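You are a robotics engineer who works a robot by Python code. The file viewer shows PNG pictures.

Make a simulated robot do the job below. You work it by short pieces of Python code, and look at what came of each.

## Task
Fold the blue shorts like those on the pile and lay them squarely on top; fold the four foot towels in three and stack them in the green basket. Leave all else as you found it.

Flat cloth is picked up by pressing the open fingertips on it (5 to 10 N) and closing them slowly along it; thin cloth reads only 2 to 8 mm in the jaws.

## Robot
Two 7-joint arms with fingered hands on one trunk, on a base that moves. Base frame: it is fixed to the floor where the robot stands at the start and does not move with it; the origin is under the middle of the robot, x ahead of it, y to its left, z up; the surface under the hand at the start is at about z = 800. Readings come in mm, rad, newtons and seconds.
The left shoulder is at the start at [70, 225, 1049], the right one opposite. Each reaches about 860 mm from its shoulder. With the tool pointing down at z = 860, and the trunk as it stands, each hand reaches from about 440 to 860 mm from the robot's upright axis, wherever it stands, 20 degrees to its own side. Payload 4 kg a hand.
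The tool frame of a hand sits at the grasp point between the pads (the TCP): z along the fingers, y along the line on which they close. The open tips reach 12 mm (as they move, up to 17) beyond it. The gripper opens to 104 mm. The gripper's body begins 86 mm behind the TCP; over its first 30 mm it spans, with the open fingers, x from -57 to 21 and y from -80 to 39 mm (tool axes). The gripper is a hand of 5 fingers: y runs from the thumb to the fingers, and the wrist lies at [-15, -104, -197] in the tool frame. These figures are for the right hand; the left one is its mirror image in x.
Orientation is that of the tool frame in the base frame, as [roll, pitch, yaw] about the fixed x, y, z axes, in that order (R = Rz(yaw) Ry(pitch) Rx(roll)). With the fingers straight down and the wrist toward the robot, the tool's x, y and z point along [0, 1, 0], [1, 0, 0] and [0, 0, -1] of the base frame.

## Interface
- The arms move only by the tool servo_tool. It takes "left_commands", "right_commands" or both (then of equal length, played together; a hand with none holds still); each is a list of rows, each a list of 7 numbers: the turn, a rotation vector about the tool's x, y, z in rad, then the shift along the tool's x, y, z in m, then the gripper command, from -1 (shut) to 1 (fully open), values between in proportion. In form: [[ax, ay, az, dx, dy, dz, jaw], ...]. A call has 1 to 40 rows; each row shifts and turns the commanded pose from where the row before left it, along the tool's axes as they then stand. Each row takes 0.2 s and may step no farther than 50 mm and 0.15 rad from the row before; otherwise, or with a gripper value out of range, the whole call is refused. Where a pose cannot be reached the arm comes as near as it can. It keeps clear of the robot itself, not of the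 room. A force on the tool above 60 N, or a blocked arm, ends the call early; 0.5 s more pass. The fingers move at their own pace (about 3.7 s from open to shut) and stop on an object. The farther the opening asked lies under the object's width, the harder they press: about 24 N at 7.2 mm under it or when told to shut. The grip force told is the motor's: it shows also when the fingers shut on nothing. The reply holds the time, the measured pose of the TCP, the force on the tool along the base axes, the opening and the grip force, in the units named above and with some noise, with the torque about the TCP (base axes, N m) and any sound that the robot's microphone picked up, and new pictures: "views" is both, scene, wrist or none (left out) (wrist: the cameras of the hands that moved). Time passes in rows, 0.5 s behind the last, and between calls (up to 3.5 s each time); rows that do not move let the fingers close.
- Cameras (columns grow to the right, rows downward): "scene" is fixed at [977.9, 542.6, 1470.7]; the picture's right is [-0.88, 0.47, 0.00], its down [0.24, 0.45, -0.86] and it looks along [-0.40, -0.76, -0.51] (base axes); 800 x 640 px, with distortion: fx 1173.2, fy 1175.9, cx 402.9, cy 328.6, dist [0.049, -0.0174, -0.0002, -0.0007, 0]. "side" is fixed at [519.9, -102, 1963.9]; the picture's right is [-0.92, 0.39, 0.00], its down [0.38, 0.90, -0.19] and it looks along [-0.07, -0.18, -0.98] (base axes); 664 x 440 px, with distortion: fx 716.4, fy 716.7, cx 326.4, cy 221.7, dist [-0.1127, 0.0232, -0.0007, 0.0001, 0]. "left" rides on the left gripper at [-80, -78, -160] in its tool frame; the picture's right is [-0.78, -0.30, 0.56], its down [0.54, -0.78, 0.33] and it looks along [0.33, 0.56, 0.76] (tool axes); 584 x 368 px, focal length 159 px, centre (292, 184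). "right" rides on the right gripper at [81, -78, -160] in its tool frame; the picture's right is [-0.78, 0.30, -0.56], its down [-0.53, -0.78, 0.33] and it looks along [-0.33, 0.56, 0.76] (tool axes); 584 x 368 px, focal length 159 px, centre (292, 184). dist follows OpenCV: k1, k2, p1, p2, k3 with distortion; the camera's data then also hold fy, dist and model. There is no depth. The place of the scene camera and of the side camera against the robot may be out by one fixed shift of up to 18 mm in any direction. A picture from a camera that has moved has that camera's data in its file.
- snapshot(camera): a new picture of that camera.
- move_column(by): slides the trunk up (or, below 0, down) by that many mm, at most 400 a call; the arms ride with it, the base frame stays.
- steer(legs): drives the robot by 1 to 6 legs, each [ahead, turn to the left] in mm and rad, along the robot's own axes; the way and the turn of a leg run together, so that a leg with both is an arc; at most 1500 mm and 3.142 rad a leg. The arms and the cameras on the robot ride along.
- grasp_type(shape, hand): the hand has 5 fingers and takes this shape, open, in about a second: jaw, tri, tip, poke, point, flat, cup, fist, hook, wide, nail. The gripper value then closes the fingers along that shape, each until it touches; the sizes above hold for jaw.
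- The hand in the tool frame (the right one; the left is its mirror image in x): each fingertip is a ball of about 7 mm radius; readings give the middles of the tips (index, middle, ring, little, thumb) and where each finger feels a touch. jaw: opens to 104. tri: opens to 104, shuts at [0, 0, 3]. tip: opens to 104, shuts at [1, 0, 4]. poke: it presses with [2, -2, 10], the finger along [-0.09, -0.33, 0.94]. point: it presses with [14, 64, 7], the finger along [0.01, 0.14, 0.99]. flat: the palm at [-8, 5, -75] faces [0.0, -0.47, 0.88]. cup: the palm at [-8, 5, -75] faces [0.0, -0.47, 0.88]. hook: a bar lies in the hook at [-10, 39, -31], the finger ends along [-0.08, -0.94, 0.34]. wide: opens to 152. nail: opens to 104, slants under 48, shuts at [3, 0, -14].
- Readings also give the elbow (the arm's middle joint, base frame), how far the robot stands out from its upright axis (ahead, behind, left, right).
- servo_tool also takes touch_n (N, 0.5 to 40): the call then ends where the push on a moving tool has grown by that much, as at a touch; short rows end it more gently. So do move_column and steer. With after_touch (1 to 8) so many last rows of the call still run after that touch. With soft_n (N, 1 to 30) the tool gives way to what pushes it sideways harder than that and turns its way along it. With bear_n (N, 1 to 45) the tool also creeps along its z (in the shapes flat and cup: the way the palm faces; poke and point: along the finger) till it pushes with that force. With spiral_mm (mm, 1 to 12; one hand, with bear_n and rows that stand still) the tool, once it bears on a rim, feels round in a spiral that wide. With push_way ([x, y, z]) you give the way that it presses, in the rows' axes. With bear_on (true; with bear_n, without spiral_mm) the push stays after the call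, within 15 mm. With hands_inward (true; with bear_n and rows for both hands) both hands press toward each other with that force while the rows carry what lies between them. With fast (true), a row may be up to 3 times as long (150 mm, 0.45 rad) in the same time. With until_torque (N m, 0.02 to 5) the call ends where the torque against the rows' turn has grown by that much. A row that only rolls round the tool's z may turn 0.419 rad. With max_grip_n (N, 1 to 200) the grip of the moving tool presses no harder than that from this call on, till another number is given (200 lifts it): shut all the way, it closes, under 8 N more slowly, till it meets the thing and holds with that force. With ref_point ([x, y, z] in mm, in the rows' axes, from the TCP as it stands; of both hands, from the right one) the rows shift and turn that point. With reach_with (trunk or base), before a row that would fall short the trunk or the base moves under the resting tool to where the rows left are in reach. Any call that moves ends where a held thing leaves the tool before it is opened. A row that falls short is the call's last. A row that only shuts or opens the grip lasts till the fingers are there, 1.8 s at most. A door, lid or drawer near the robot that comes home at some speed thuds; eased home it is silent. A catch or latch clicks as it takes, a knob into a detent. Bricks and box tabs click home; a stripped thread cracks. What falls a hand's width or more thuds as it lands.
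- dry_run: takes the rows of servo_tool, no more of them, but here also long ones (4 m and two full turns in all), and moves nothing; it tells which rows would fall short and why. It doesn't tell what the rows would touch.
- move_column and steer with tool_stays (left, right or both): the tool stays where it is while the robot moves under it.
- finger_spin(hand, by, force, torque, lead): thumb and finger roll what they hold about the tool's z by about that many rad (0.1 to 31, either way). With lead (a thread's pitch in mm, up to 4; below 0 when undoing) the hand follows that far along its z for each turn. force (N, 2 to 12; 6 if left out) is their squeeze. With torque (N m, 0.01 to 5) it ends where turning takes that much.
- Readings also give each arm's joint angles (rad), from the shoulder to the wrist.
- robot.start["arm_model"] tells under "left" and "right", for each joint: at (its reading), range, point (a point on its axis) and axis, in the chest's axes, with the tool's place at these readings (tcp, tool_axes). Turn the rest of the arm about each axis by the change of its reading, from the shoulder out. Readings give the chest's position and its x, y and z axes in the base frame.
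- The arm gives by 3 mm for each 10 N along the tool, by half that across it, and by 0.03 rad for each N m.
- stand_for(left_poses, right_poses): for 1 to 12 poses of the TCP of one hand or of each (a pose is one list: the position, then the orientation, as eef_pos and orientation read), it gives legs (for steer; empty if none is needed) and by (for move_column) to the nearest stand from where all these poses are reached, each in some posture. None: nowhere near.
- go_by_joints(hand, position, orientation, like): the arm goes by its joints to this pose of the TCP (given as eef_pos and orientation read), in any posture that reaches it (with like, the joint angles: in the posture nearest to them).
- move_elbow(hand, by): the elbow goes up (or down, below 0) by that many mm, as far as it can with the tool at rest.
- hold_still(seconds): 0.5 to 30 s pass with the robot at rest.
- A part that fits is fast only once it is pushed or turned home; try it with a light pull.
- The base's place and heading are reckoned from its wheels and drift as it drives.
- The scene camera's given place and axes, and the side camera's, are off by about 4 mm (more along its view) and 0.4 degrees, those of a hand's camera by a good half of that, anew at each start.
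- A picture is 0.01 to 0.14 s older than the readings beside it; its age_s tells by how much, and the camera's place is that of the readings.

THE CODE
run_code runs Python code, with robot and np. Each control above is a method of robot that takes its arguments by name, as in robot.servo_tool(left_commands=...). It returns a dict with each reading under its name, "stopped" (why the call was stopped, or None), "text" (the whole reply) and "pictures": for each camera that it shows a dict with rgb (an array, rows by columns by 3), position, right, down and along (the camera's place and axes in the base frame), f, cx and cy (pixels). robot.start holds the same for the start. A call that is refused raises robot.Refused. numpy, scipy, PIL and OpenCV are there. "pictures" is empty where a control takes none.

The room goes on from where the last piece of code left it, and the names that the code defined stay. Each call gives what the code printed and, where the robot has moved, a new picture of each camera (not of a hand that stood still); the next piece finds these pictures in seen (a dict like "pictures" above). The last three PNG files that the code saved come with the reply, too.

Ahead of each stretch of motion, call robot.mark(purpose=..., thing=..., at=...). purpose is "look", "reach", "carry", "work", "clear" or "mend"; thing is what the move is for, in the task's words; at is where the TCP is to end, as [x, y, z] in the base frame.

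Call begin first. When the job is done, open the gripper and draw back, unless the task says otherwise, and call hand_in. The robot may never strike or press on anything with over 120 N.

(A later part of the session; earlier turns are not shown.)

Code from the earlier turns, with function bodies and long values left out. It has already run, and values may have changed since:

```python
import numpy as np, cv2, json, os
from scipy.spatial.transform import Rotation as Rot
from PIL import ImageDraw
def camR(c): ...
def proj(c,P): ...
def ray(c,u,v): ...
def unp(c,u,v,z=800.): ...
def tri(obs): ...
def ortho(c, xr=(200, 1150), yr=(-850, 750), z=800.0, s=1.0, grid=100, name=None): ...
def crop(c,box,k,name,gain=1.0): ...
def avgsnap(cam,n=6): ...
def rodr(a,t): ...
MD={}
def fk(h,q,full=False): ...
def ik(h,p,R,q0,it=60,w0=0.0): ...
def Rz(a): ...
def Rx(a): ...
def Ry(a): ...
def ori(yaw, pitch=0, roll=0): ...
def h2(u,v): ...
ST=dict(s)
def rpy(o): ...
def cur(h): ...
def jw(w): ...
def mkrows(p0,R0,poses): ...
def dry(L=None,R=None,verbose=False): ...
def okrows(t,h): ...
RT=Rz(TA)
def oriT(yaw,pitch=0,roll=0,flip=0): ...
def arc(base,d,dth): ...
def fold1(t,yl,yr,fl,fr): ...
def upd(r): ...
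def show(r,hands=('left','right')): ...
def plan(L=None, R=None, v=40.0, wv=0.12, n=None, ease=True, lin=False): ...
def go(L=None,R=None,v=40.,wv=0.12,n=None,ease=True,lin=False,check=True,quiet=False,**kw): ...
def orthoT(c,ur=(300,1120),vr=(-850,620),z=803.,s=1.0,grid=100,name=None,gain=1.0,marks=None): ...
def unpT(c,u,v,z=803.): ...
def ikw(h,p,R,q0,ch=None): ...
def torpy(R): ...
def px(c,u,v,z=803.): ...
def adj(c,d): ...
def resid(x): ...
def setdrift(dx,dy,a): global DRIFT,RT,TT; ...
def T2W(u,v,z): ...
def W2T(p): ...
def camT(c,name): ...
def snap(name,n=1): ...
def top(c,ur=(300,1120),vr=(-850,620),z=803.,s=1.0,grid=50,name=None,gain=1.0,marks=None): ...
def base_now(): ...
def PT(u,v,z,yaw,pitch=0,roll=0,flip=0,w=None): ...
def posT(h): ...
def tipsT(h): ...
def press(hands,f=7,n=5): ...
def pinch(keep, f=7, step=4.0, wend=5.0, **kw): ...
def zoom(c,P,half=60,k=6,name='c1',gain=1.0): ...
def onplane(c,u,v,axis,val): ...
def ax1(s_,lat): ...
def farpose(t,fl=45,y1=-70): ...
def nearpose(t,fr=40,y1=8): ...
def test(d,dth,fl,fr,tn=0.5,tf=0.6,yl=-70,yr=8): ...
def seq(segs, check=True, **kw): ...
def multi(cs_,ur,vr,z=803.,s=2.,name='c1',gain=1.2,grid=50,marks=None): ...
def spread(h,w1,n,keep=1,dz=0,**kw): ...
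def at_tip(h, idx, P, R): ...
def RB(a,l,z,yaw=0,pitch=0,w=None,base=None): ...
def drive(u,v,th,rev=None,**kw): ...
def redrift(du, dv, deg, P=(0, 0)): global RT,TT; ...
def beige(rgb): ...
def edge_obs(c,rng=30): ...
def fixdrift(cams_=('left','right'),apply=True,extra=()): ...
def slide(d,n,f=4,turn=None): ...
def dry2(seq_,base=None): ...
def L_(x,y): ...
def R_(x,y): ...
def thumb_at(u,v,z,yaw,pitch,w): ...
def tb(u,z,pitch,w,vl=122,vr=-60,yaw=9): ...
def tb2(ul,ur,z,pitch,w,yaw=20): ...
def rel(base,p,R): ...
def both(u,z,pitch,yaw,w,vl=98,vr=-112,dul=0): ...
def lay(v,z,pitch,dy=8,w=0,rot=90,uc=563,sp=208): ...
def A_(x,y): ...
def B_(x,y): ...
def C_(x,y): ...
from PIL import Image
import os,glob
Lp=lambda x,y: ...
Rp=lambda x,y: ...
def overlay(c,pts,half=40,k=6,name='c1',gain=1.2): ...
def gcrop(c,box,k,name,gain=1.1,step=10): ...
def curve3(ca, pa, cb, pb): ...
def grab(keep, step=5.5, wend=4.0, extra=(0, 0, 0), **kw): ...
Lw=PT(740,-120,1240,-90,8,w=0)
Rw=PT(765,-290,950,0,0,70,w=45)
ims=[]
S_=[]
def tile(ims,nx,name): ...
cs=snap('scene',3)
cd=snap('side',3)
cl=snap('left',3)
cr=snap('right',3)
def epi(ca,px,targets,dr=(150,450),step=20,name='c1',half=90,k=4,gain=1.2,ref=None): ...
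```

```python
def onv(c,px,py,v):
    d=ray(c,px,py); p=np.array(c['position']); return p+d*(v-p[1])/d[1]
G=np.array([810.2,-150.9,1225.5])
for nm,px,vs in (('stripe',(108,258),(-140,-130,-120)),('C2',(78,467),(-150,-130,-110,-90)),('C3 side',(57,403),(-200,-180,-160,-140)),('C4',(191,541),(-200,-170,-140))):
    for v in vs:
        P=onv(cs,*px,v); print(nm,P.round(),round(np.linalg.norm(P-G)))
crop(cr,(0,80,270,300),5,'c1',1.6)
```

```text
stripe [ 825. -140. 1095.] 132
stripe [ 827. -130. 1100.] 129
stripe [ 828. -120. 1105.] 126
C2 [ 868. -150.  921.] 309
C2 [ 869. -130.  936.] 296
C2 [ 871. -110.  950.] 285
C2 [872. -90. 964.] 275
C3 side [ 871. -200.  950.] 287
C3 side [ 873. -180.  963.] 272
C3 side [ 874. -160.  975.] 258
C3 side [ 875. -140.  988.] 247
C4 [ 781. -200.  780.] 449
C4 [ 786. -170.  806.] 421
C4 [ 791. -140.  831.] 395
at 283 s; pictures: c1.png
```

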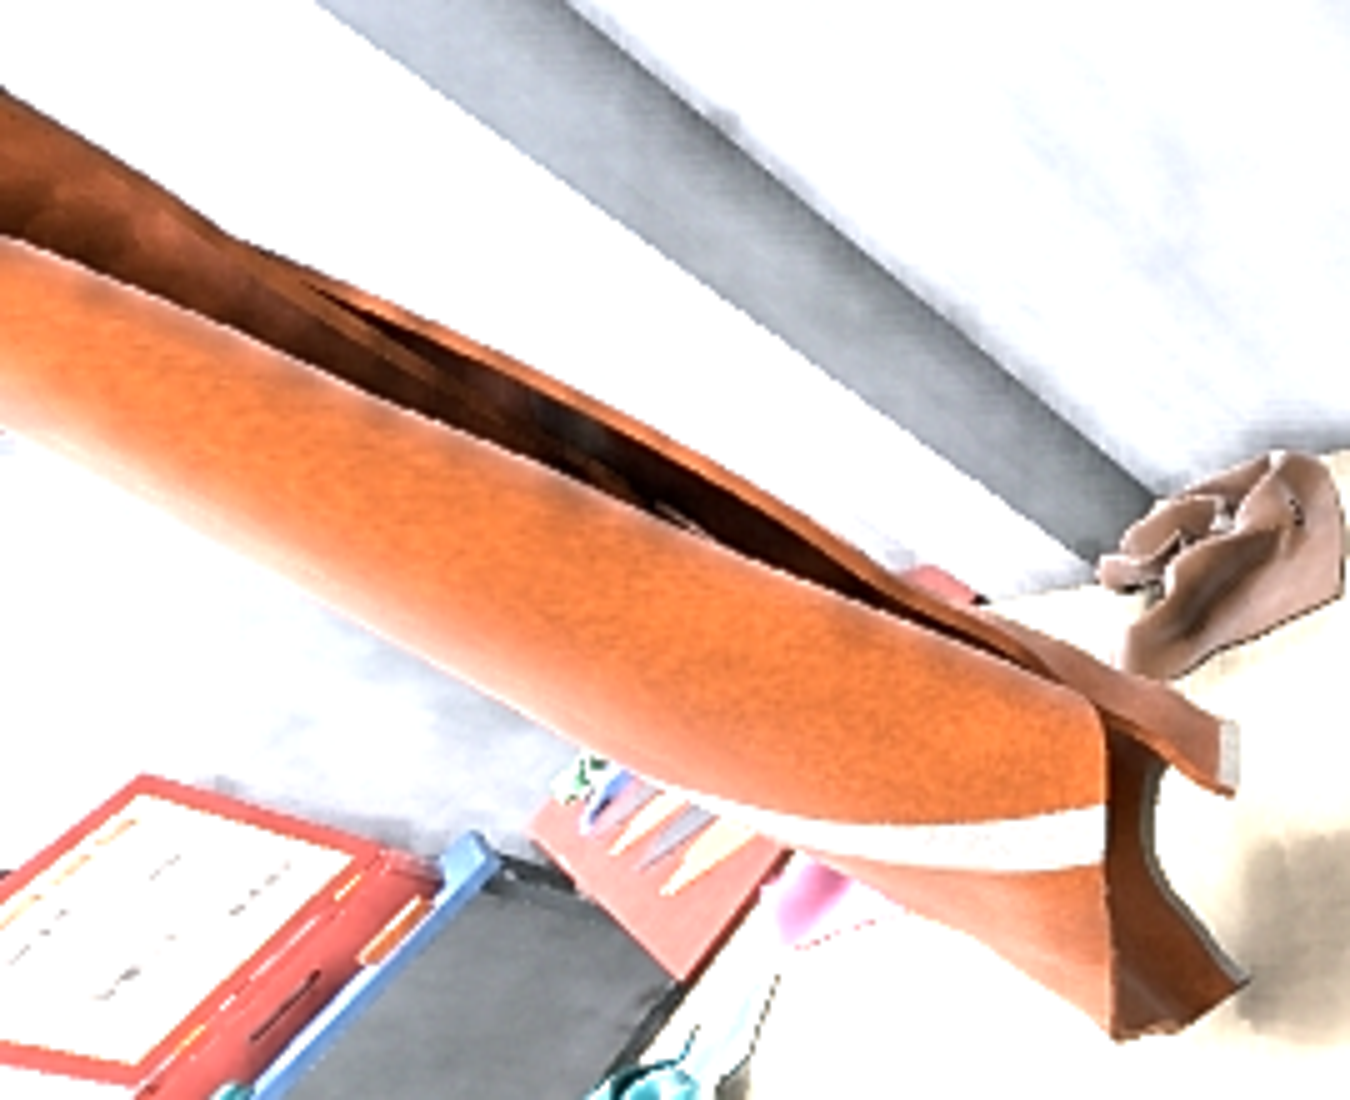

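```python
epi(cr,(220.5,246),[cd,cl],(220,320),step=10,name='c1',half=50,k=7,ref=posT('left'))
epi(cr,(221.5,288),[cd,cs],(320,420),step=10,name='c2',half=60,k=6,ref=posT('left'))
print(tipsT('left'))
```

```text
220 [ 709. -223.  968.] 291
230 [ 710. -214.  964.] 293
240 [ 711. -205.  959.] 294
250 [ 712. -197.  954.] 297
260 [ 713. -188.  949.] 299
270 [ 714. -179.  944.] 302
280 [ 715. -171.  939.] 305
290 [ 716. -162.  934.] 309
300 [ 717. -153.  929.] 313
310 [ 718. -145.  924.] 317
320 [ 719. -136.  919.] 321
320 [ 665. -153.  891.] 357
330 [ 664. -145.  886.] 362
340 [ 663. -137.  880.] 368
350 [ 663. -128.  874.] 373
360 [ 662. -120.  868.] 379
370 [ 661. -112.  862.] 385
380 [ 661. -104.  857.] 391
390 [660. -96. 851.] 397
400 [659. -88. 845.] 404
410 [659. -80. 839.] 410
420 [658. -72. 833.] 417
[[ 734.8 -125.8 1234. ]
 [ 754.4 -123.8 1235.3]
 [ 768.4 -120.4 1239.2]
 [ 782.6 -120.4 1251.7]
 [ 743.3 -116.8 1234.9]]
at 283 s; pictures: c1.png, c2.png
```

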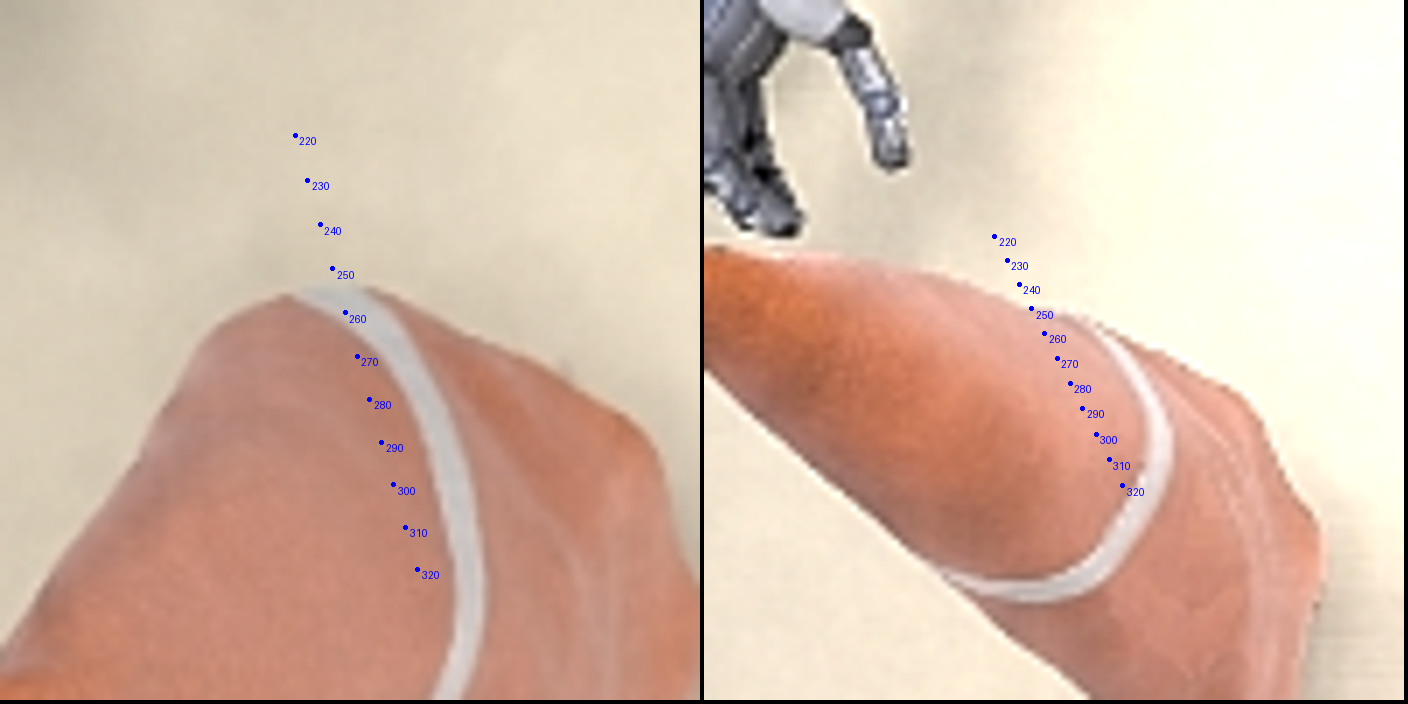

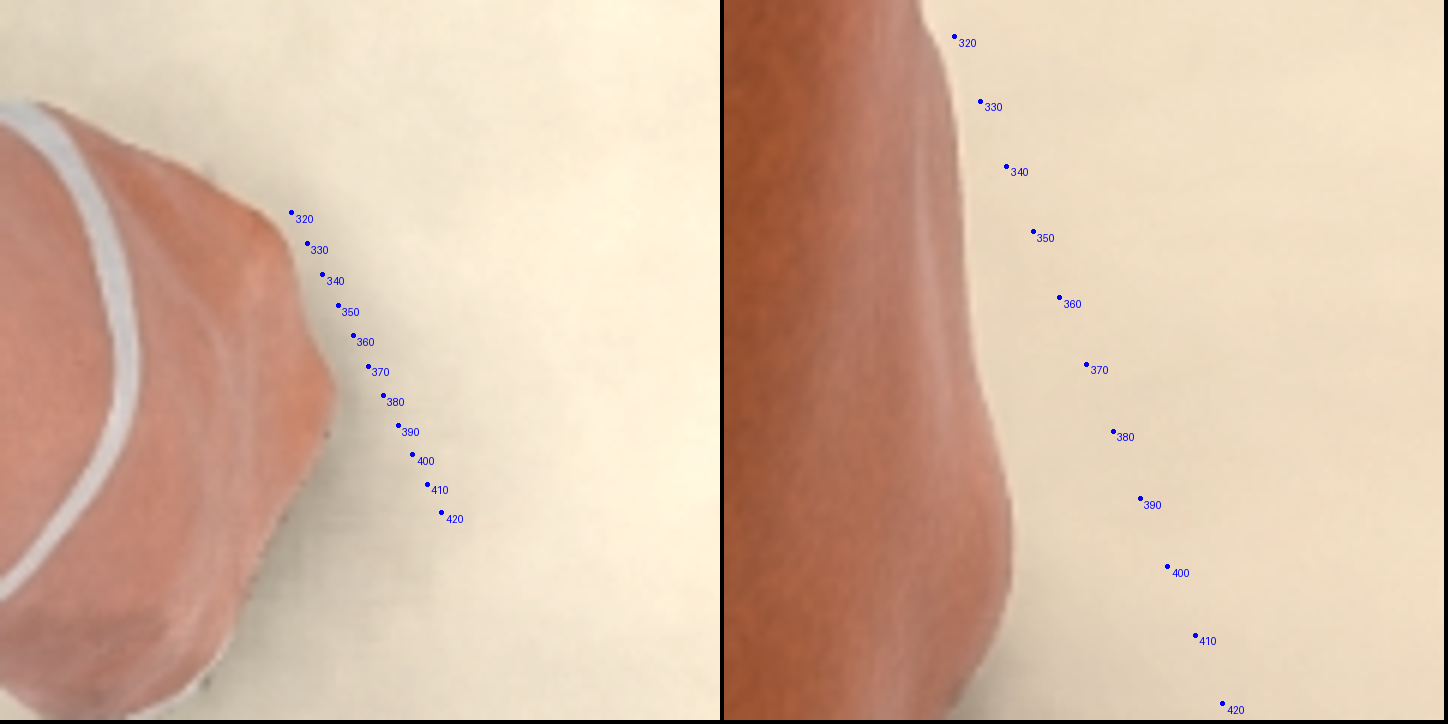

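```python
def AX(z,y):
    z=np.array(z,float); z/=np.linalg.norm(z); y=np.array(y,float); y-=z*(y@z); y/=np.linalg.norm(y)
    return RT@np.c_[np.cross(y,z),y,z]
def hd(head,el): 
    h,e=np.radians(head),np.radians(el); return np.array([np.cos(h)*np.cos(e),np.sin(h)*np.cos(e),np.sin(e)])
def PA(P,z,y,w=None): return (T2W(*P),AX(z,y),w)
def parts(wp,h):
    p,R,_=wp; s=1 if h=='right' else -1
    return {k:W2T(p+R@np.array(v)).round().tolist() for k,v in (('wrist',(-15*s,-104,-197)),('cam',(81*s,-78,-160)),('little',(-43*s,20,-19)))}
print(np.allclose(AX((0,0,-1),(1,0,0)),oriT(0)))
for dz in (130,):
  C=np.array([745,-170,922+dz])
  for el in (30,40):
    g=PA(C,hd(45,el),hd(135,0),45); pre=PA(C-100*hd(45,el),hd(45,el),hd(135,0),45)
    print(el,parts(pre,'right'),parts(g,'right'))
    for sg in (1,-1):
        p0,R0=cur('right'); Rm=R0@Rot.from_rotvec([0,0,sg*np.pi/2]).as_matrix()
        mid=(T2W(720,-280,1010),Rm,45)
        Lw2=PT(740,-120,1240+dz,-90,8,w=0)
        print(' sg',sg,dry([Lw2,Lw2,Lw2],[mid,pre,g])[:400])
print(ST['right_joint angles'],MD['right']['rng'])
```

```text
True
30 {'wrist': [631.0, -431.0, 916.0], 'cam': [670.0, -356.0, 852.0], 'little': [643.0, -244.0, 1030.0]} {'wrist': [693.0, -369.0, 966.0], 'cam': [731.0, -294.0, 902.0], 'little': [704.0, -183.0, 1080.0]}
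 sg 1 every row is in reach
 sg -1 every row is in reach
40 {'wrist': [651.0, -411.0, 873.0], 'cam': [696.0, -329.0, 823.0], 'little': [647.0, -240.0, 1008.0]} {'wrist': [705.0, -357.0, 937.0], 'cam': [750.0, -275.0, 887.0], 'little': [701.0, -186.0, 1073.0]}
 sg 1 every row is in reach
 sg -1 every row is in reach
[0.794, 0.881, -1.082, 1.993, 0.869, -0.339, 1.585] [[-1.15192  2.96706]
 [-0.40143  2.56563]
 [-2.56563  2.56563]
 [ 0.03491  2.51327]
 [-2.86234  2.86234]
 [-2.00713  2.00713]
 [-3.00197  3.00197]]
at 283 s; pictures: scene, side
```

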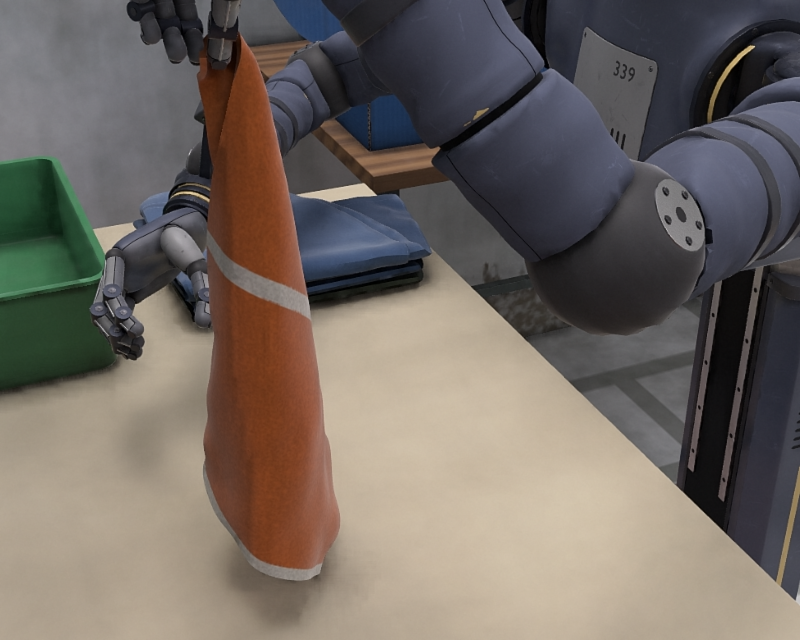

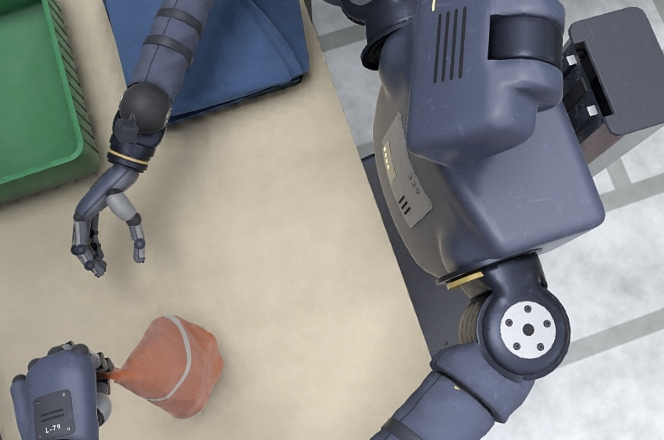

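```python
dz=160; el=35
C=np.array([745,-170,922+dz]); pre=PA(C-90*hd(45,el),hd(45,el),hd(135,0),45); g=PA(C,hd(45,el),hd(135,0),45)
mid=PA((720,-275,1020),hd(65,5),(0,0,1),45)
print(parts(mid,'right'),parts(pre,'right'))
Lw2=PT(740,-120,1240+dz,-90,8,w=0); Lm=PT(740,-120,1240+dz*0.65,-90,8,w=0)
print(dry([Lm,Lw2,Lw2],[mid,pre,g]))
def simik(h,wps,n=8):
    b=ST['chest position']; Rb=np.array(ST['chest axes']).T
    q=np.array(ST[h+'_joint angles']); p0,R0=cur(h)
    for p,R,_ in wps:
        rv=Rot.from_matrix(R0.T@R).as_rotvec()
        for k in np.arange(1,n+1)/n:
            q,e1,e2=ik(h,Rb.T@(p0+(p-p0)*k-b),Rb.T@R0@Rot.from_rotvec(rv*k).as_matrix(),q)
        p0,R0=p,R; pts=fk(h,q,True)[2]
        print(q.round(2),round(e1),round(e2,2),'elbow',W2T(Rb@pts[3]+b).round())
simik('right',[mid,pre,g]); simik('left',[Lw2])
```

```text
{'wrist': [654.0, -451.0, 899.0], 'cam': [582.0, -379.0, 928.0], 'little': [750.0, -312.0, 1038.0]} {'wrist': [646.0, -416.0, 930.0], 'cam': [688.0, -337.0, 872.0], 'little': [650.0, -236.0, 1055.0]}
every row is in reach
[ 0.21  0.4  -0.49  1.8  -0.21  0.73  0.96] 0 0.0 elbow [ 387. -602.  850.]
[ 0.19  0.23 -0.41  1.88 -0.94  0.95 -0.26] 0 0.0 elbow [ 382. -549.  832.]
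[ 0.42  0.12 -0.49  1.75 -1.01  0.85 -0.16] 0 0.0 elbow [ 456. -511.  854.]
[ 2.23  0.34 -1.15  0.6   2.23 -1.97 -0.72] 0 0.0 elbow [ 557.   60. 1346.]
at 283 s; pictures: scene, side
```

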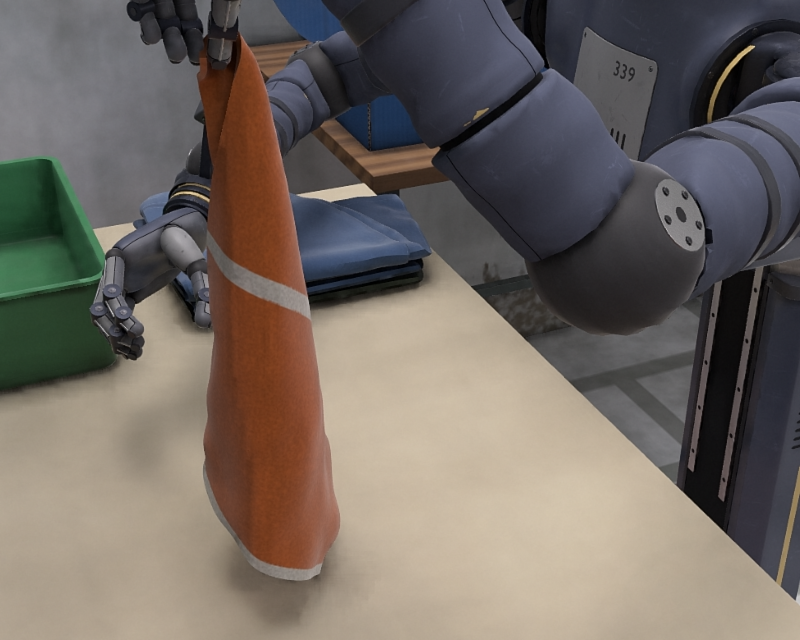

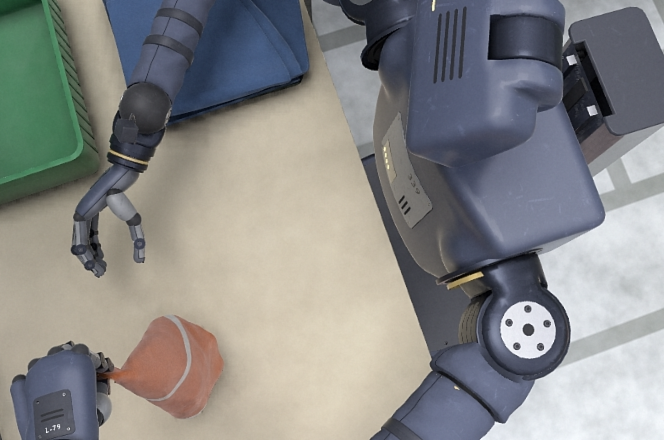

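```python
robot.mark(purpose='reach',thing='orange foot towel',at=T2W(745,-170,1122).round().tolist())
r=upd(robot.move_column(by=200)); show(r)
dz=200
C=np.array([745,-170,922+dz]); pre=PA(C-90*hd(45,el),hd(45,el),hd(135,0),45); g=PA(C,hd(45,el),hd(135,0),45)
mid=PA((715,-265,1115),hd(62,0),(0,0,1),45)
simik('right',[mid,pre,g])
go(R=[mid,pre],wv=0.14)
print(ST['right_joint angles'])
```

```text
t=286.3 stopped=None
 left: T[740.0, -120.2, 1438.5] F=[-1.9, 0.5, 1.3] w=0.0 g=23.8 elbowT=[593.0, 135.0, 1384.0]
 right: T[764.0, -289.2, 1148.4] F=[0.8, -0.6, -1.1] w=44.4 g=0.1 elbowT=[469.0, -726.0, 1197.0]
[ 0.12  0.35 -0.52  1.61 -0.25  0.87  0.82] 0 0.0 elbow [ 360. -586. 1038.]
[ 0.1   0.13 -0.38  1.42 -0.88  1.29 -0.68] 0 0.0 elbow [ 357. -516. 1022.]
[ 0.27  0.03 -0.42  1.36 -0.93  1.17 -0.59] 0 0.0 elbow [ 411. -482. 1034.]
rows 26, wall 28s; err {'right': [9.9, -9.2, 1.1]}
t=292.3 stopped=None
 right: T[693.2, -223.5, 1071.5] F=[-1.0, 0.0, -3.5] w=44.4 g=0.1 elbowT=[368.0, -542.0, 1029.0]
  right joints allow a turn about the tool's z of: [4.189, -2.443]
[0.141, 0.215, -0.496, 1.419, -0.749, 1.215, -0.744]
at 292 s; pictures: scene, right, left, side
```

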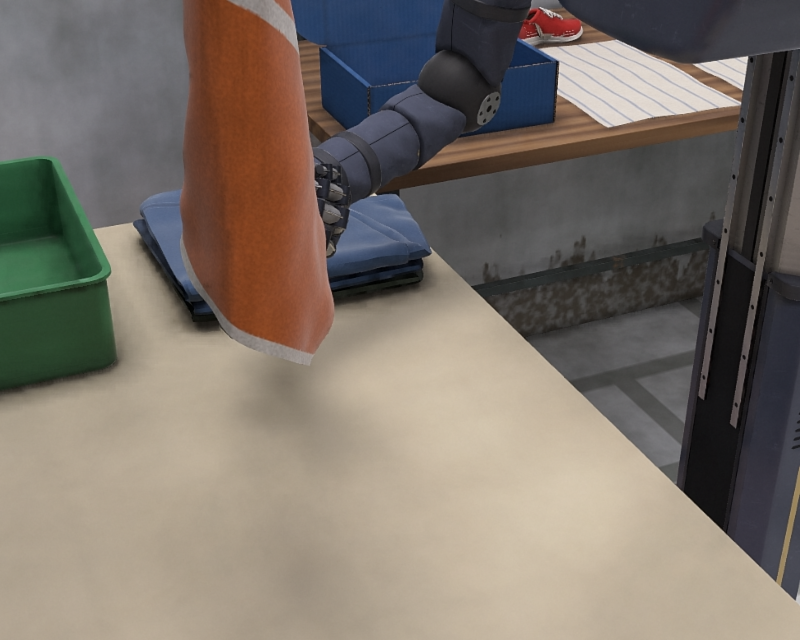

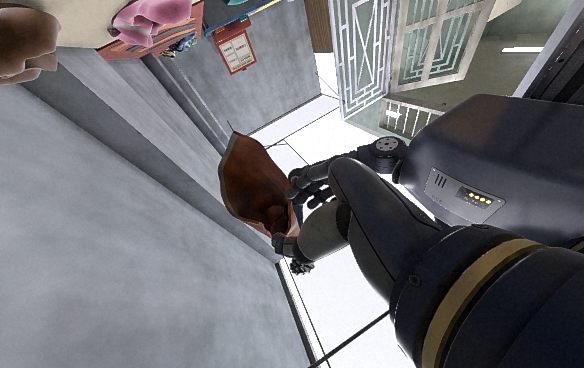

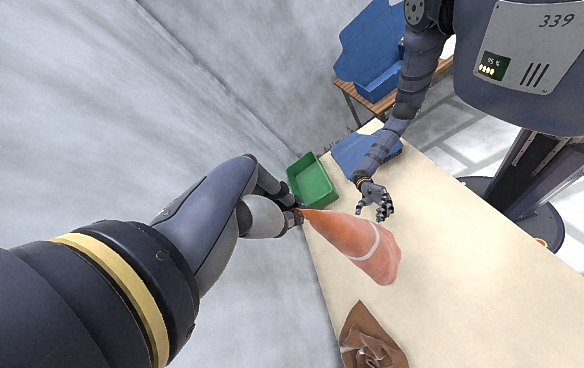

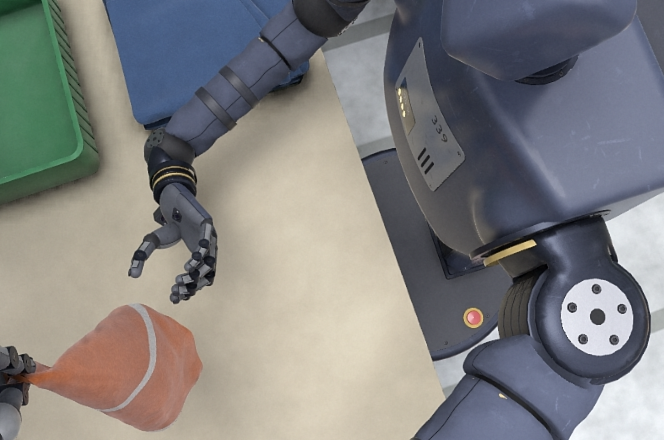

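```python
crA=dict(cr); crA['position']=np.array(cr['position'])+[-0.6,0.1,199.5]
cr=snap('right',6); cs=snap('scene',2); cd=snap('side',2); cl=snap('left',2)
im=crop(cr,(205,115,325,265),7,'c1',1.0)
a=np.asarray(im).astype(float)/255; Image.fromarray((np.clip(a*1.6,0,1)**0.55*255).astype(np.uint8)).save('/tmp/c1.png')
def gam(c,g=0.55,k=1.5):
    d=dict(c); d['rgb']=(np.clip(c['rgb'].astype(float)/255*k,0,1)**g*255).astype(np.uint8); return d
gcrop(gam(cr),(205,115,325,265),7,'c1',1.0)
epi(crA,(245.5,239),[gam(cr)],(260,360),step=10,name='c2',half=45,k=9,gain=1.0,ref=posT('left'))
```

```text
260 [ 733. -205. 1127.] 324
270 [ 735. -197. 1121.] 327
280 [ 736. -189. 1115.] 331
290 [ 738. -181. 1110.] 335
300 [ 740. -173. 1104.] 339
310 [ 742. -165. 1098.] 344
320 [ 744. -157. 1092.] 349
330 [ 745. -149. 1087.] 354
340 [ 747. -141. 1081.] 359
350 [ 749. -133. 1075.] 364
360 [ 751. -125. 1069.] 370
at 292 s; pictures: c1.png, c2.png
```

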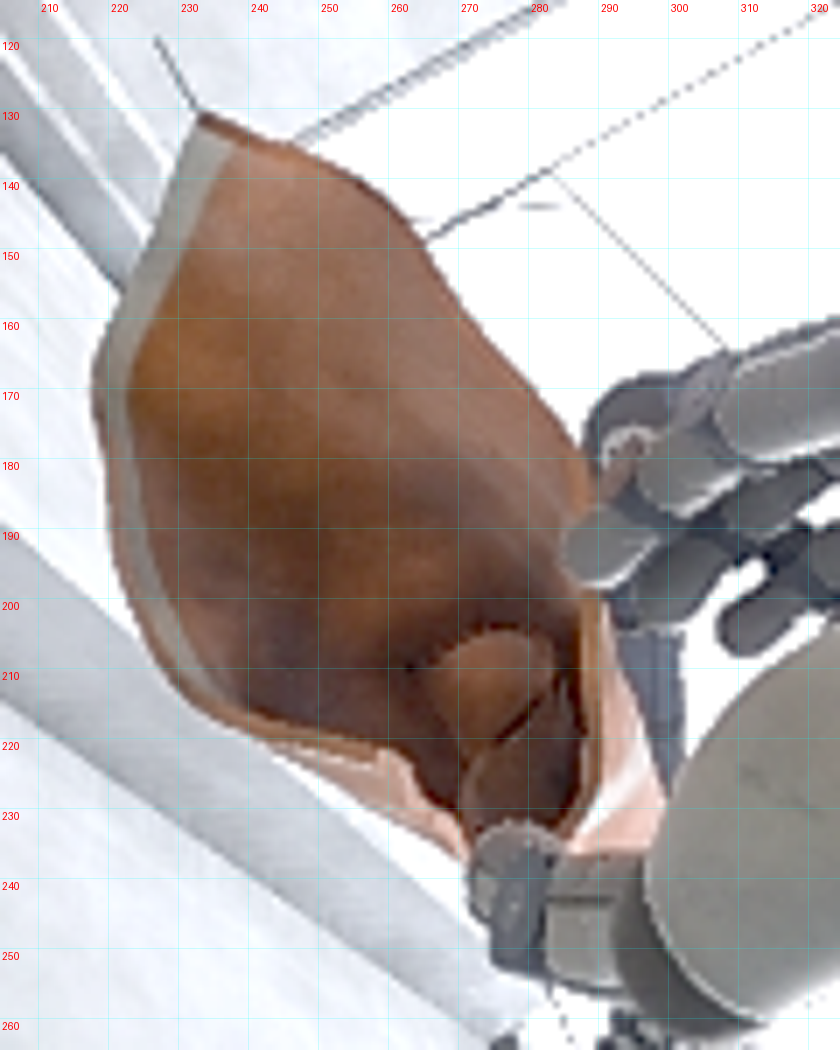

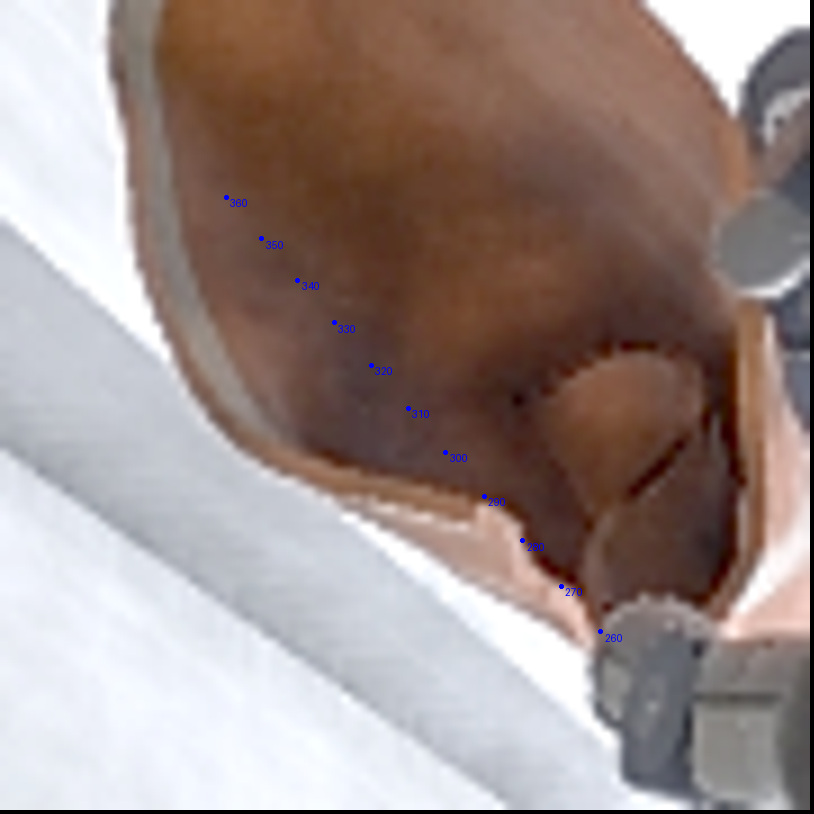

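```python
C2,_=tri([(crA,245.5,239),(cr,258.5,222)]); print(C2,_)
for px,z in (((250,221.5),1107),((240,219.5),1103),((230,213),1097),((222,195),1085)):
    P=unp(cr,*px,z); print(P.round(),proj(crA,P).round(1),proj(cs,P).round(),round(np.linalg.norm(P-posT('left'))))
print(curve3(cr,[(250,221.5),(240,219.5),(234,216)],crA,[(245.5,239),(247,232),(247,224)]))
print(curve3(cr,[(262,224),(266,229),(270,232)],crA,[(245.5,239),(235,231),(222,222),(210,215),(200,207),(180,197)]))
print('inner sheet',curve3(cr,[(286,233),(289,222),(289,205)],crA,[(219,220),(220.5,235),(220.5,250),(221,270),(221.5,288)]))
print(tipsT('right'))
gcrop(cs,(160,150,350,380),4,'c1')
```

```text
[ 739.11321808 -182.06387617 1109.99398502] [array([ 0.4, -0.6]), array([ 0.6, -0.5])]
[ 751. -175. 1107.] [247.8 232.1] [199. 205.] 337
[ 764. -164. 1103.] [248.6 226.3] [186. 219.] 340
[ 774. -146. 1097.] [247.3 222.5] [179. 239.] 345
[ 775. -109. 1085.] [240.9 224.4] [192. 277.] 356
[[ 751.6 -173.9 1108.1    0.    99. ]
 [ 764.8 -161.4 1105.6    0.   184. ]
 [ 770.  -152.5 1100.5    1.1  199. ]]
[[ 737.2 -186.1 1113.9    0.     1. ]
 [ 737.  -190.4 1124.3    0.    11. ]
 [ 753.  -136.5 1215.5    0.   194. ]]
inner sheet [[ 716.1 -196.2 1156.4    0.    63. ]
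 [ 701.9 -190.2 1142.6    0.   103. ]
 [ 687.  -176.  1122.6    0.1  144. ]]
[[ 677.3 -198.4 1068.5]
 [ 669.6 -204.2 1082. ]
 [ 660.1 -212.3 1095. ]
 [ 645.6 -224.5 1099.5]
 [ 716.3 -242.9 1074. ]]
at 292 s; pictures: c1.png
```

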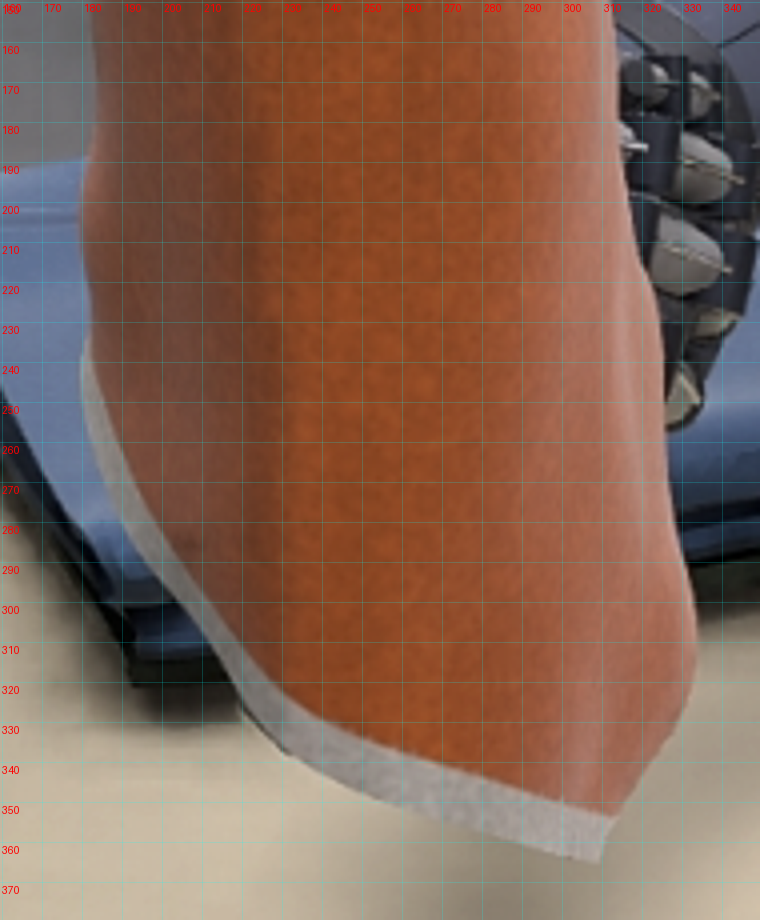

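```python
el=48; H=38; z_=hd(H,el); y_=hd(H+90,0)
G=np.array([754.5,-171,1127])
a=PA(G-45*z_,z_,y_,38); g=PA(G,z_,y_,38)
simik('right',[a,g])
go(R=[a,g],v=25)
cr=snap('right',3); cd=snap('side',2); cl=snap('left',2)
gcrop(gam(cr),(215,130,345,290),6,'c1',1.0); print(tipsT('right'))
zoom(cd,G,60,6,'c2')
```

```text
[ 0.25  0.01 -0.45  1.17 -0.72  1.32 -1.02] 0 0.0 elbow [ 404. -476. 1032.]
[ 0.32 -0.02 -0.46  1.18 -0.73  1.25 -0.97] 0 0.0 elbow [ 425. -465. 1039.]
rows 7, wall 8s; err {'right': [9.0, -7.1, 0.3]}
t=294.2 stopped=None
 right: T[753.9, -170.2, 1127.3] F=[-2.3, 0.1, -2.4] w=38.4 g=0.0 elbowT=[427.0, -470.0, 1040.0]
  right joints allow a turn about the tool's z of: [0.698, -1.571]
[[ 743.5 -145.2 1126.4]
 [ 732.3 -152.5 1136.9]
 [ 721.5 -161.3 1146.3]
 [ 704.9 -171.5 1146.4]
 [ 771.2 -190.2 1129.3]]
at 295 s; pictures: scene, right, side, c1.png, c2.png
```

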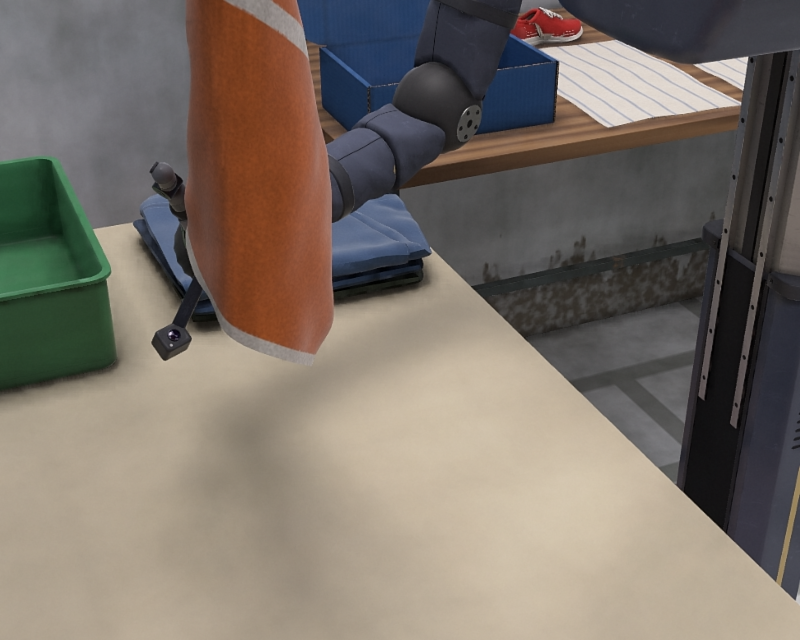

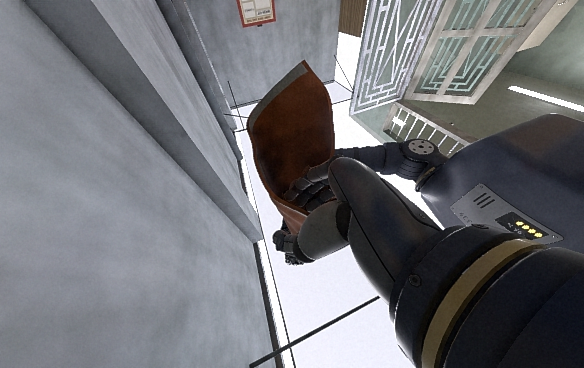

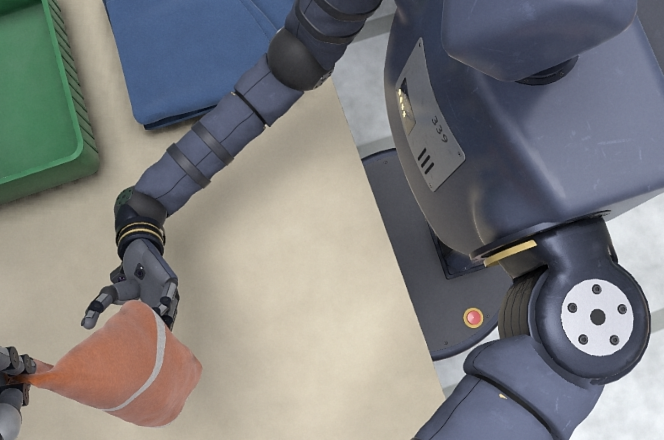

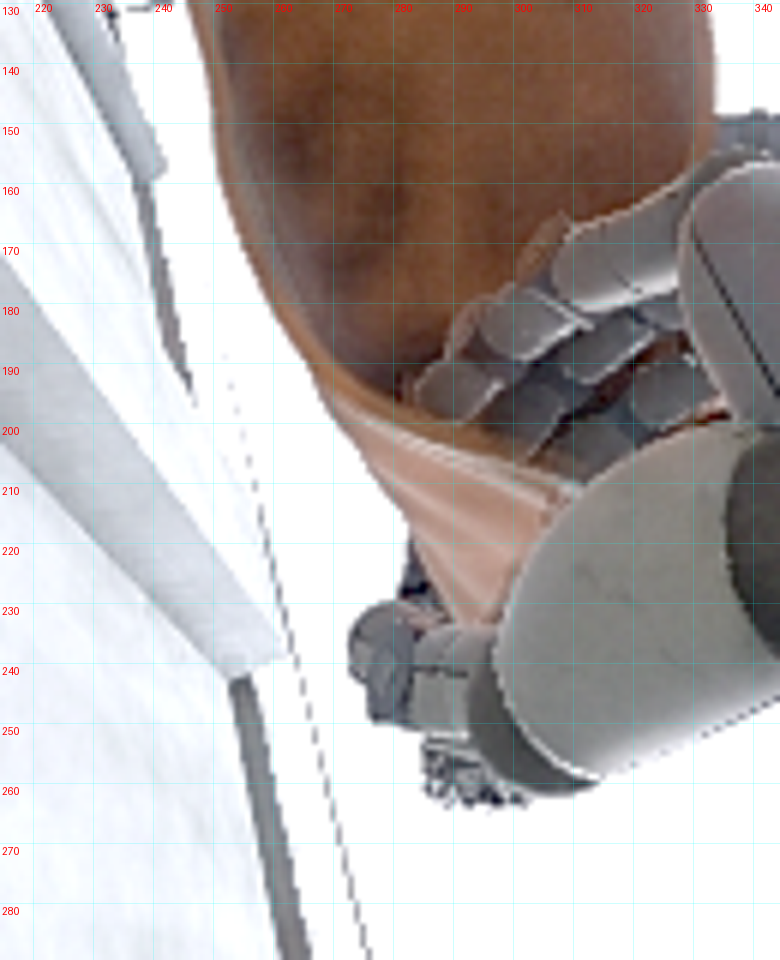

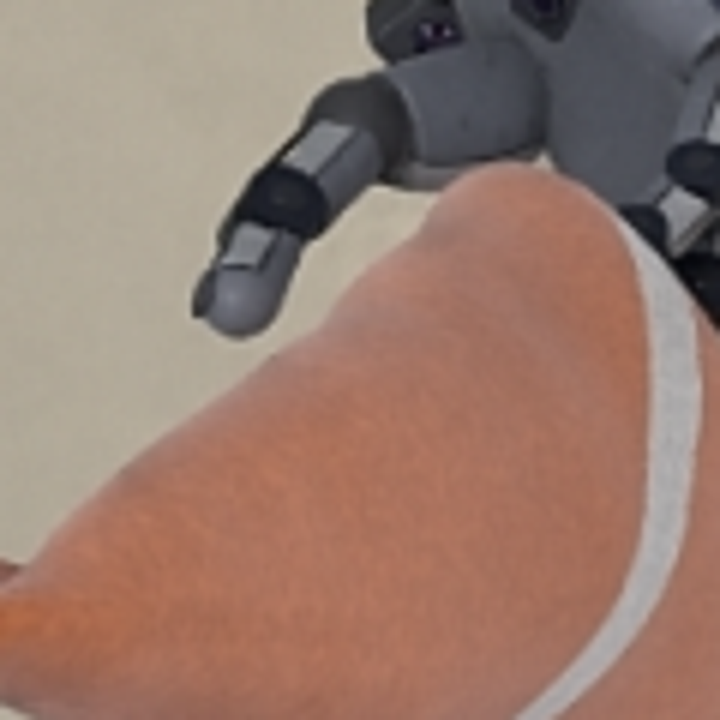

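```python
grab({'right':0})
cr=snap('right',3); cd=snap('side',2); cl=snap('left',2)
gcrop(gam(cr),(215,130,345,290),6,'c1',1.0); print(tipsT('right'))
```

```text
t=300.2 stopped=None
 right: T[754.2, -170.2, 1127.0] F=[-2.2, 0.2, -2.6] w=0.0 g=24.0 elbowT=[427.0, -470.0, 1040.0]
  left_mean force: [-2.52, -0.78, 1.21]
  right_mean force: [-2.21, 0.15, -2.71]
  right joints allow a turn about the tool's z of: [0.698, -1.571]
wall 19
[[ 757.9 -161.8 1125.1]
 [ 747.8 -174.5 1138.3]
 [ 737.9 -182.3 1146.5]
 [ 720.6 -192.2 1146.6]
 [ 761.8 -173.6 1129.4]]
at 301 s; pictures: scene, right, side, c1.png
```

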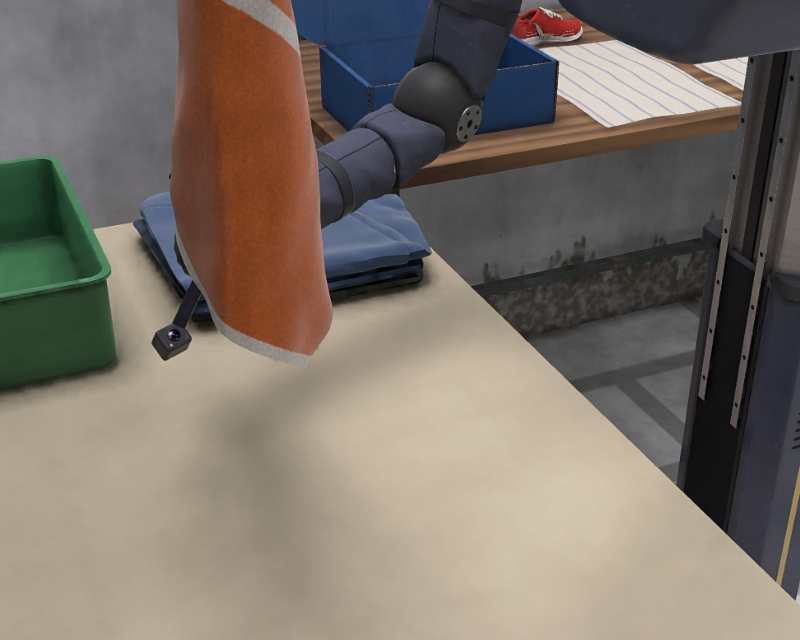

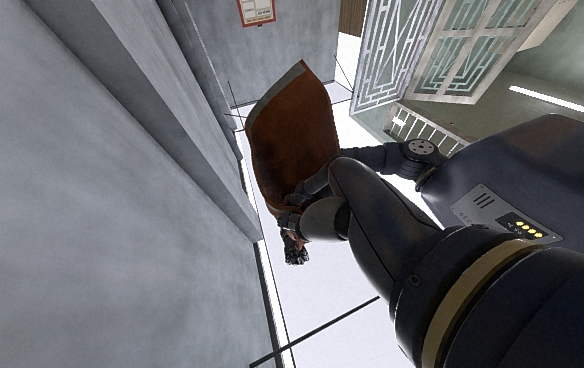

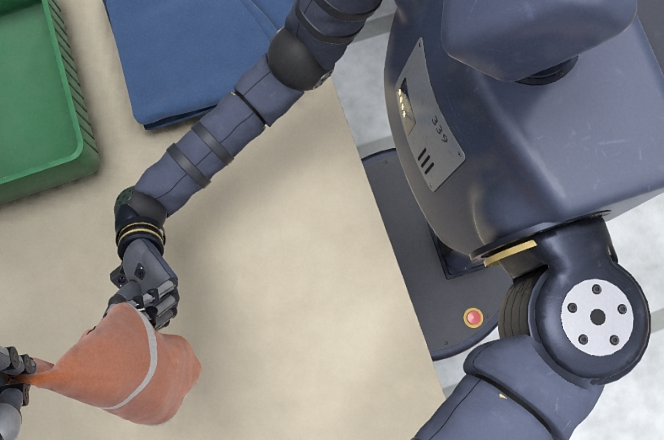

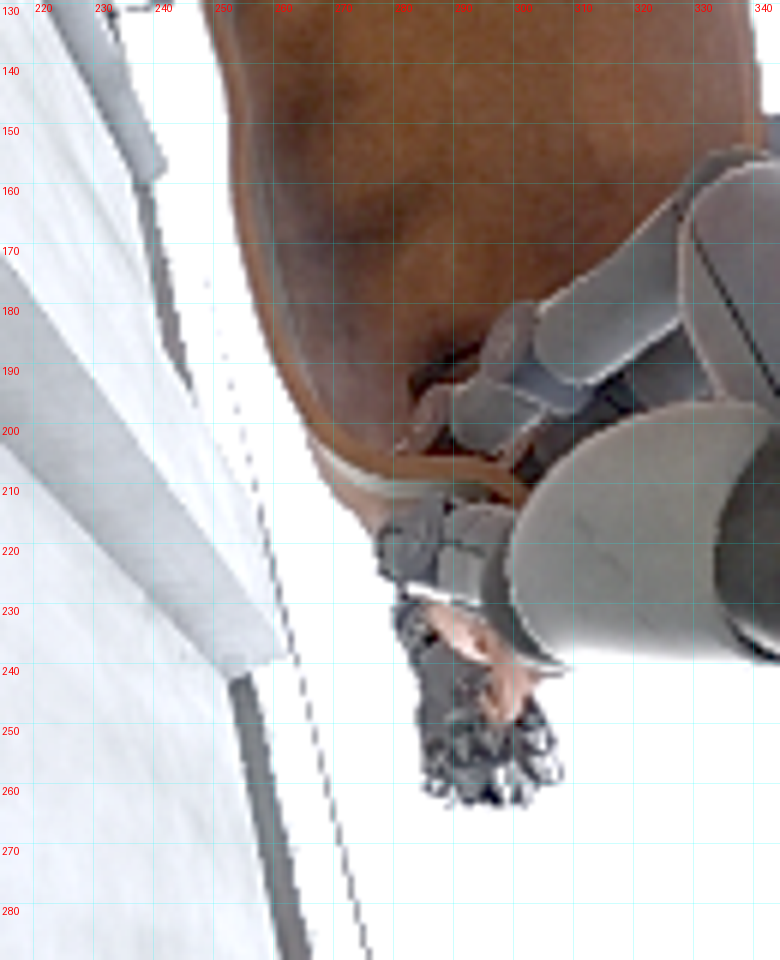

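```python
R1=PA((738,-205,1170),hd(42,28),hd(132,0)*0.707+np.array([0,0,0.707]),0)
R2=PA((715,-240,1235),hd(42,-5),(0,0,1),0)
R3=PT(720,-255,1290,22,50,w=0)
R4=PT(740,-265,1330,-10,15,-10,w=0)
L1=PT(785,-80,1375,-75,10,w=0); L2=PT(825,-40,1270,-60,12,w=0); L3=PT(820,-50,1160,-50,15,w=0); L4=PT(760,40,1120,-35,20,w=45)
for a,b in ((L1,R1),(L2,R2),(L3,R3)): print(round(np.linalg.norm(a[0]-b[0])),parts(a,'left'),parts(b,'right'))
print(dry([L1,L2,L3,L4],[R1,R2,R3,R4]))
simik('right',[R1,R2,R3,R4]); simik('left',[L1,L2,L3,L4])
robot.mark(purpose='carry',thing='orange foot towel',at=R4[0].round().tolist())
go(L=[L1,L2,L3],R=[R1,R2,R3],wv=0.14)
```

```text
245 {'wrist': [764.0, 56.0, 1551.0], 'cam': [680.0, 0.0, 1519.0], 'little': [831.0, -85.0, 1397.0]} {'wrist': [688.0, -369.0, 1027.0], 'cam': [675.0, -268.0, 996.0], 'little': [719.0, -241.0, 1201.0]}
231 {'wrist': [767.0, 91.0, 1441.0], 'cam': [700.0, 14.0, 1410.0], 'little': [870.0, -32.0, 1293.0]} {'wrist': [572.0, -389.0, 1149.0], 'cam': [537.0, -291.0, 1171.0], 'little': [731.0, -283.0, 1257.0]}
263 {'wrist': [734.0, 76.0, 1323.0], 'cam': [683.0, -13.0, 1294.0], 'little': [862.0, -33.0, 1184.0]} {'wrist': [524.0, -350.0, 1337.0], 'cam': [530.0, -245.0, 1333.0], 'little': [735.0, -296.0, 1318.0]}
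every row is in reach
[ 0.29  0.14 -0.55  1.42 -0.4   1.13 -0.2 ] 0 0.0 elbow [ 414. -516. 1037.]
[ 0.07  0.29 -0.55  2.13 -0.06  0.12  0.41] 0 0.0 elbow [ 345. -565. 1030.]
[ 0.45 -0.   -0.6   2.46 -0.15 -1.35  0.29] 0 0.0 elbow [ 463. -470. 1057.]
[ 0.82 -0.36 -0.56  1.95 -0.67 -1.97  0.24] 53 0.17 elbow [ 541. -356. 1152.]
[ 1.49  0.72 -0.74  1.45  1.85 -1.63 -0.47] 0 0.0 elbow [ 568.  175. 1341.]
[ 1.23  0.87 -0.75  1.57  1.7  -1.34 -0.44] 0 0.0 elbow [ 526.  212. 1286.]
[ 0.93  0.97 -0.78  1.76  1.51 -0.98 -0.3 ] 0 0.0 elbow [ 479.  233. 1241.]
[ 0.55  1.41 -0.72  2.01  1.48 -0.5  -0.12] 0 0.0 elbow [ 360.  293. 1298.]
rows 21, wall 27s; err {'left': [9.8, -7.9, 1.3], 'right': [10.0, -8.2, 0.5]}
t=305.6 stopped=None
 left: T[820.2, -50.0, 1161.3] F=[-1.1, -0.2, 2.3] w=0.0 g=23.8 elbowT=[479.0, 232.0, 1239.0]
 right: T[720.4, -255.3, 1290.5] F=[-0.2, 0.4, -1.9] w=0.0 g=23.6 elbowT=[490.0, -519.0, 1076.0]
  left joints allow a turn about the tool's z of: [2.793, -2.967]
  right joints allow a turn about the tool's z of: [0.524, -5.76]
at 306 s; pictures: scene, right, left, side
```

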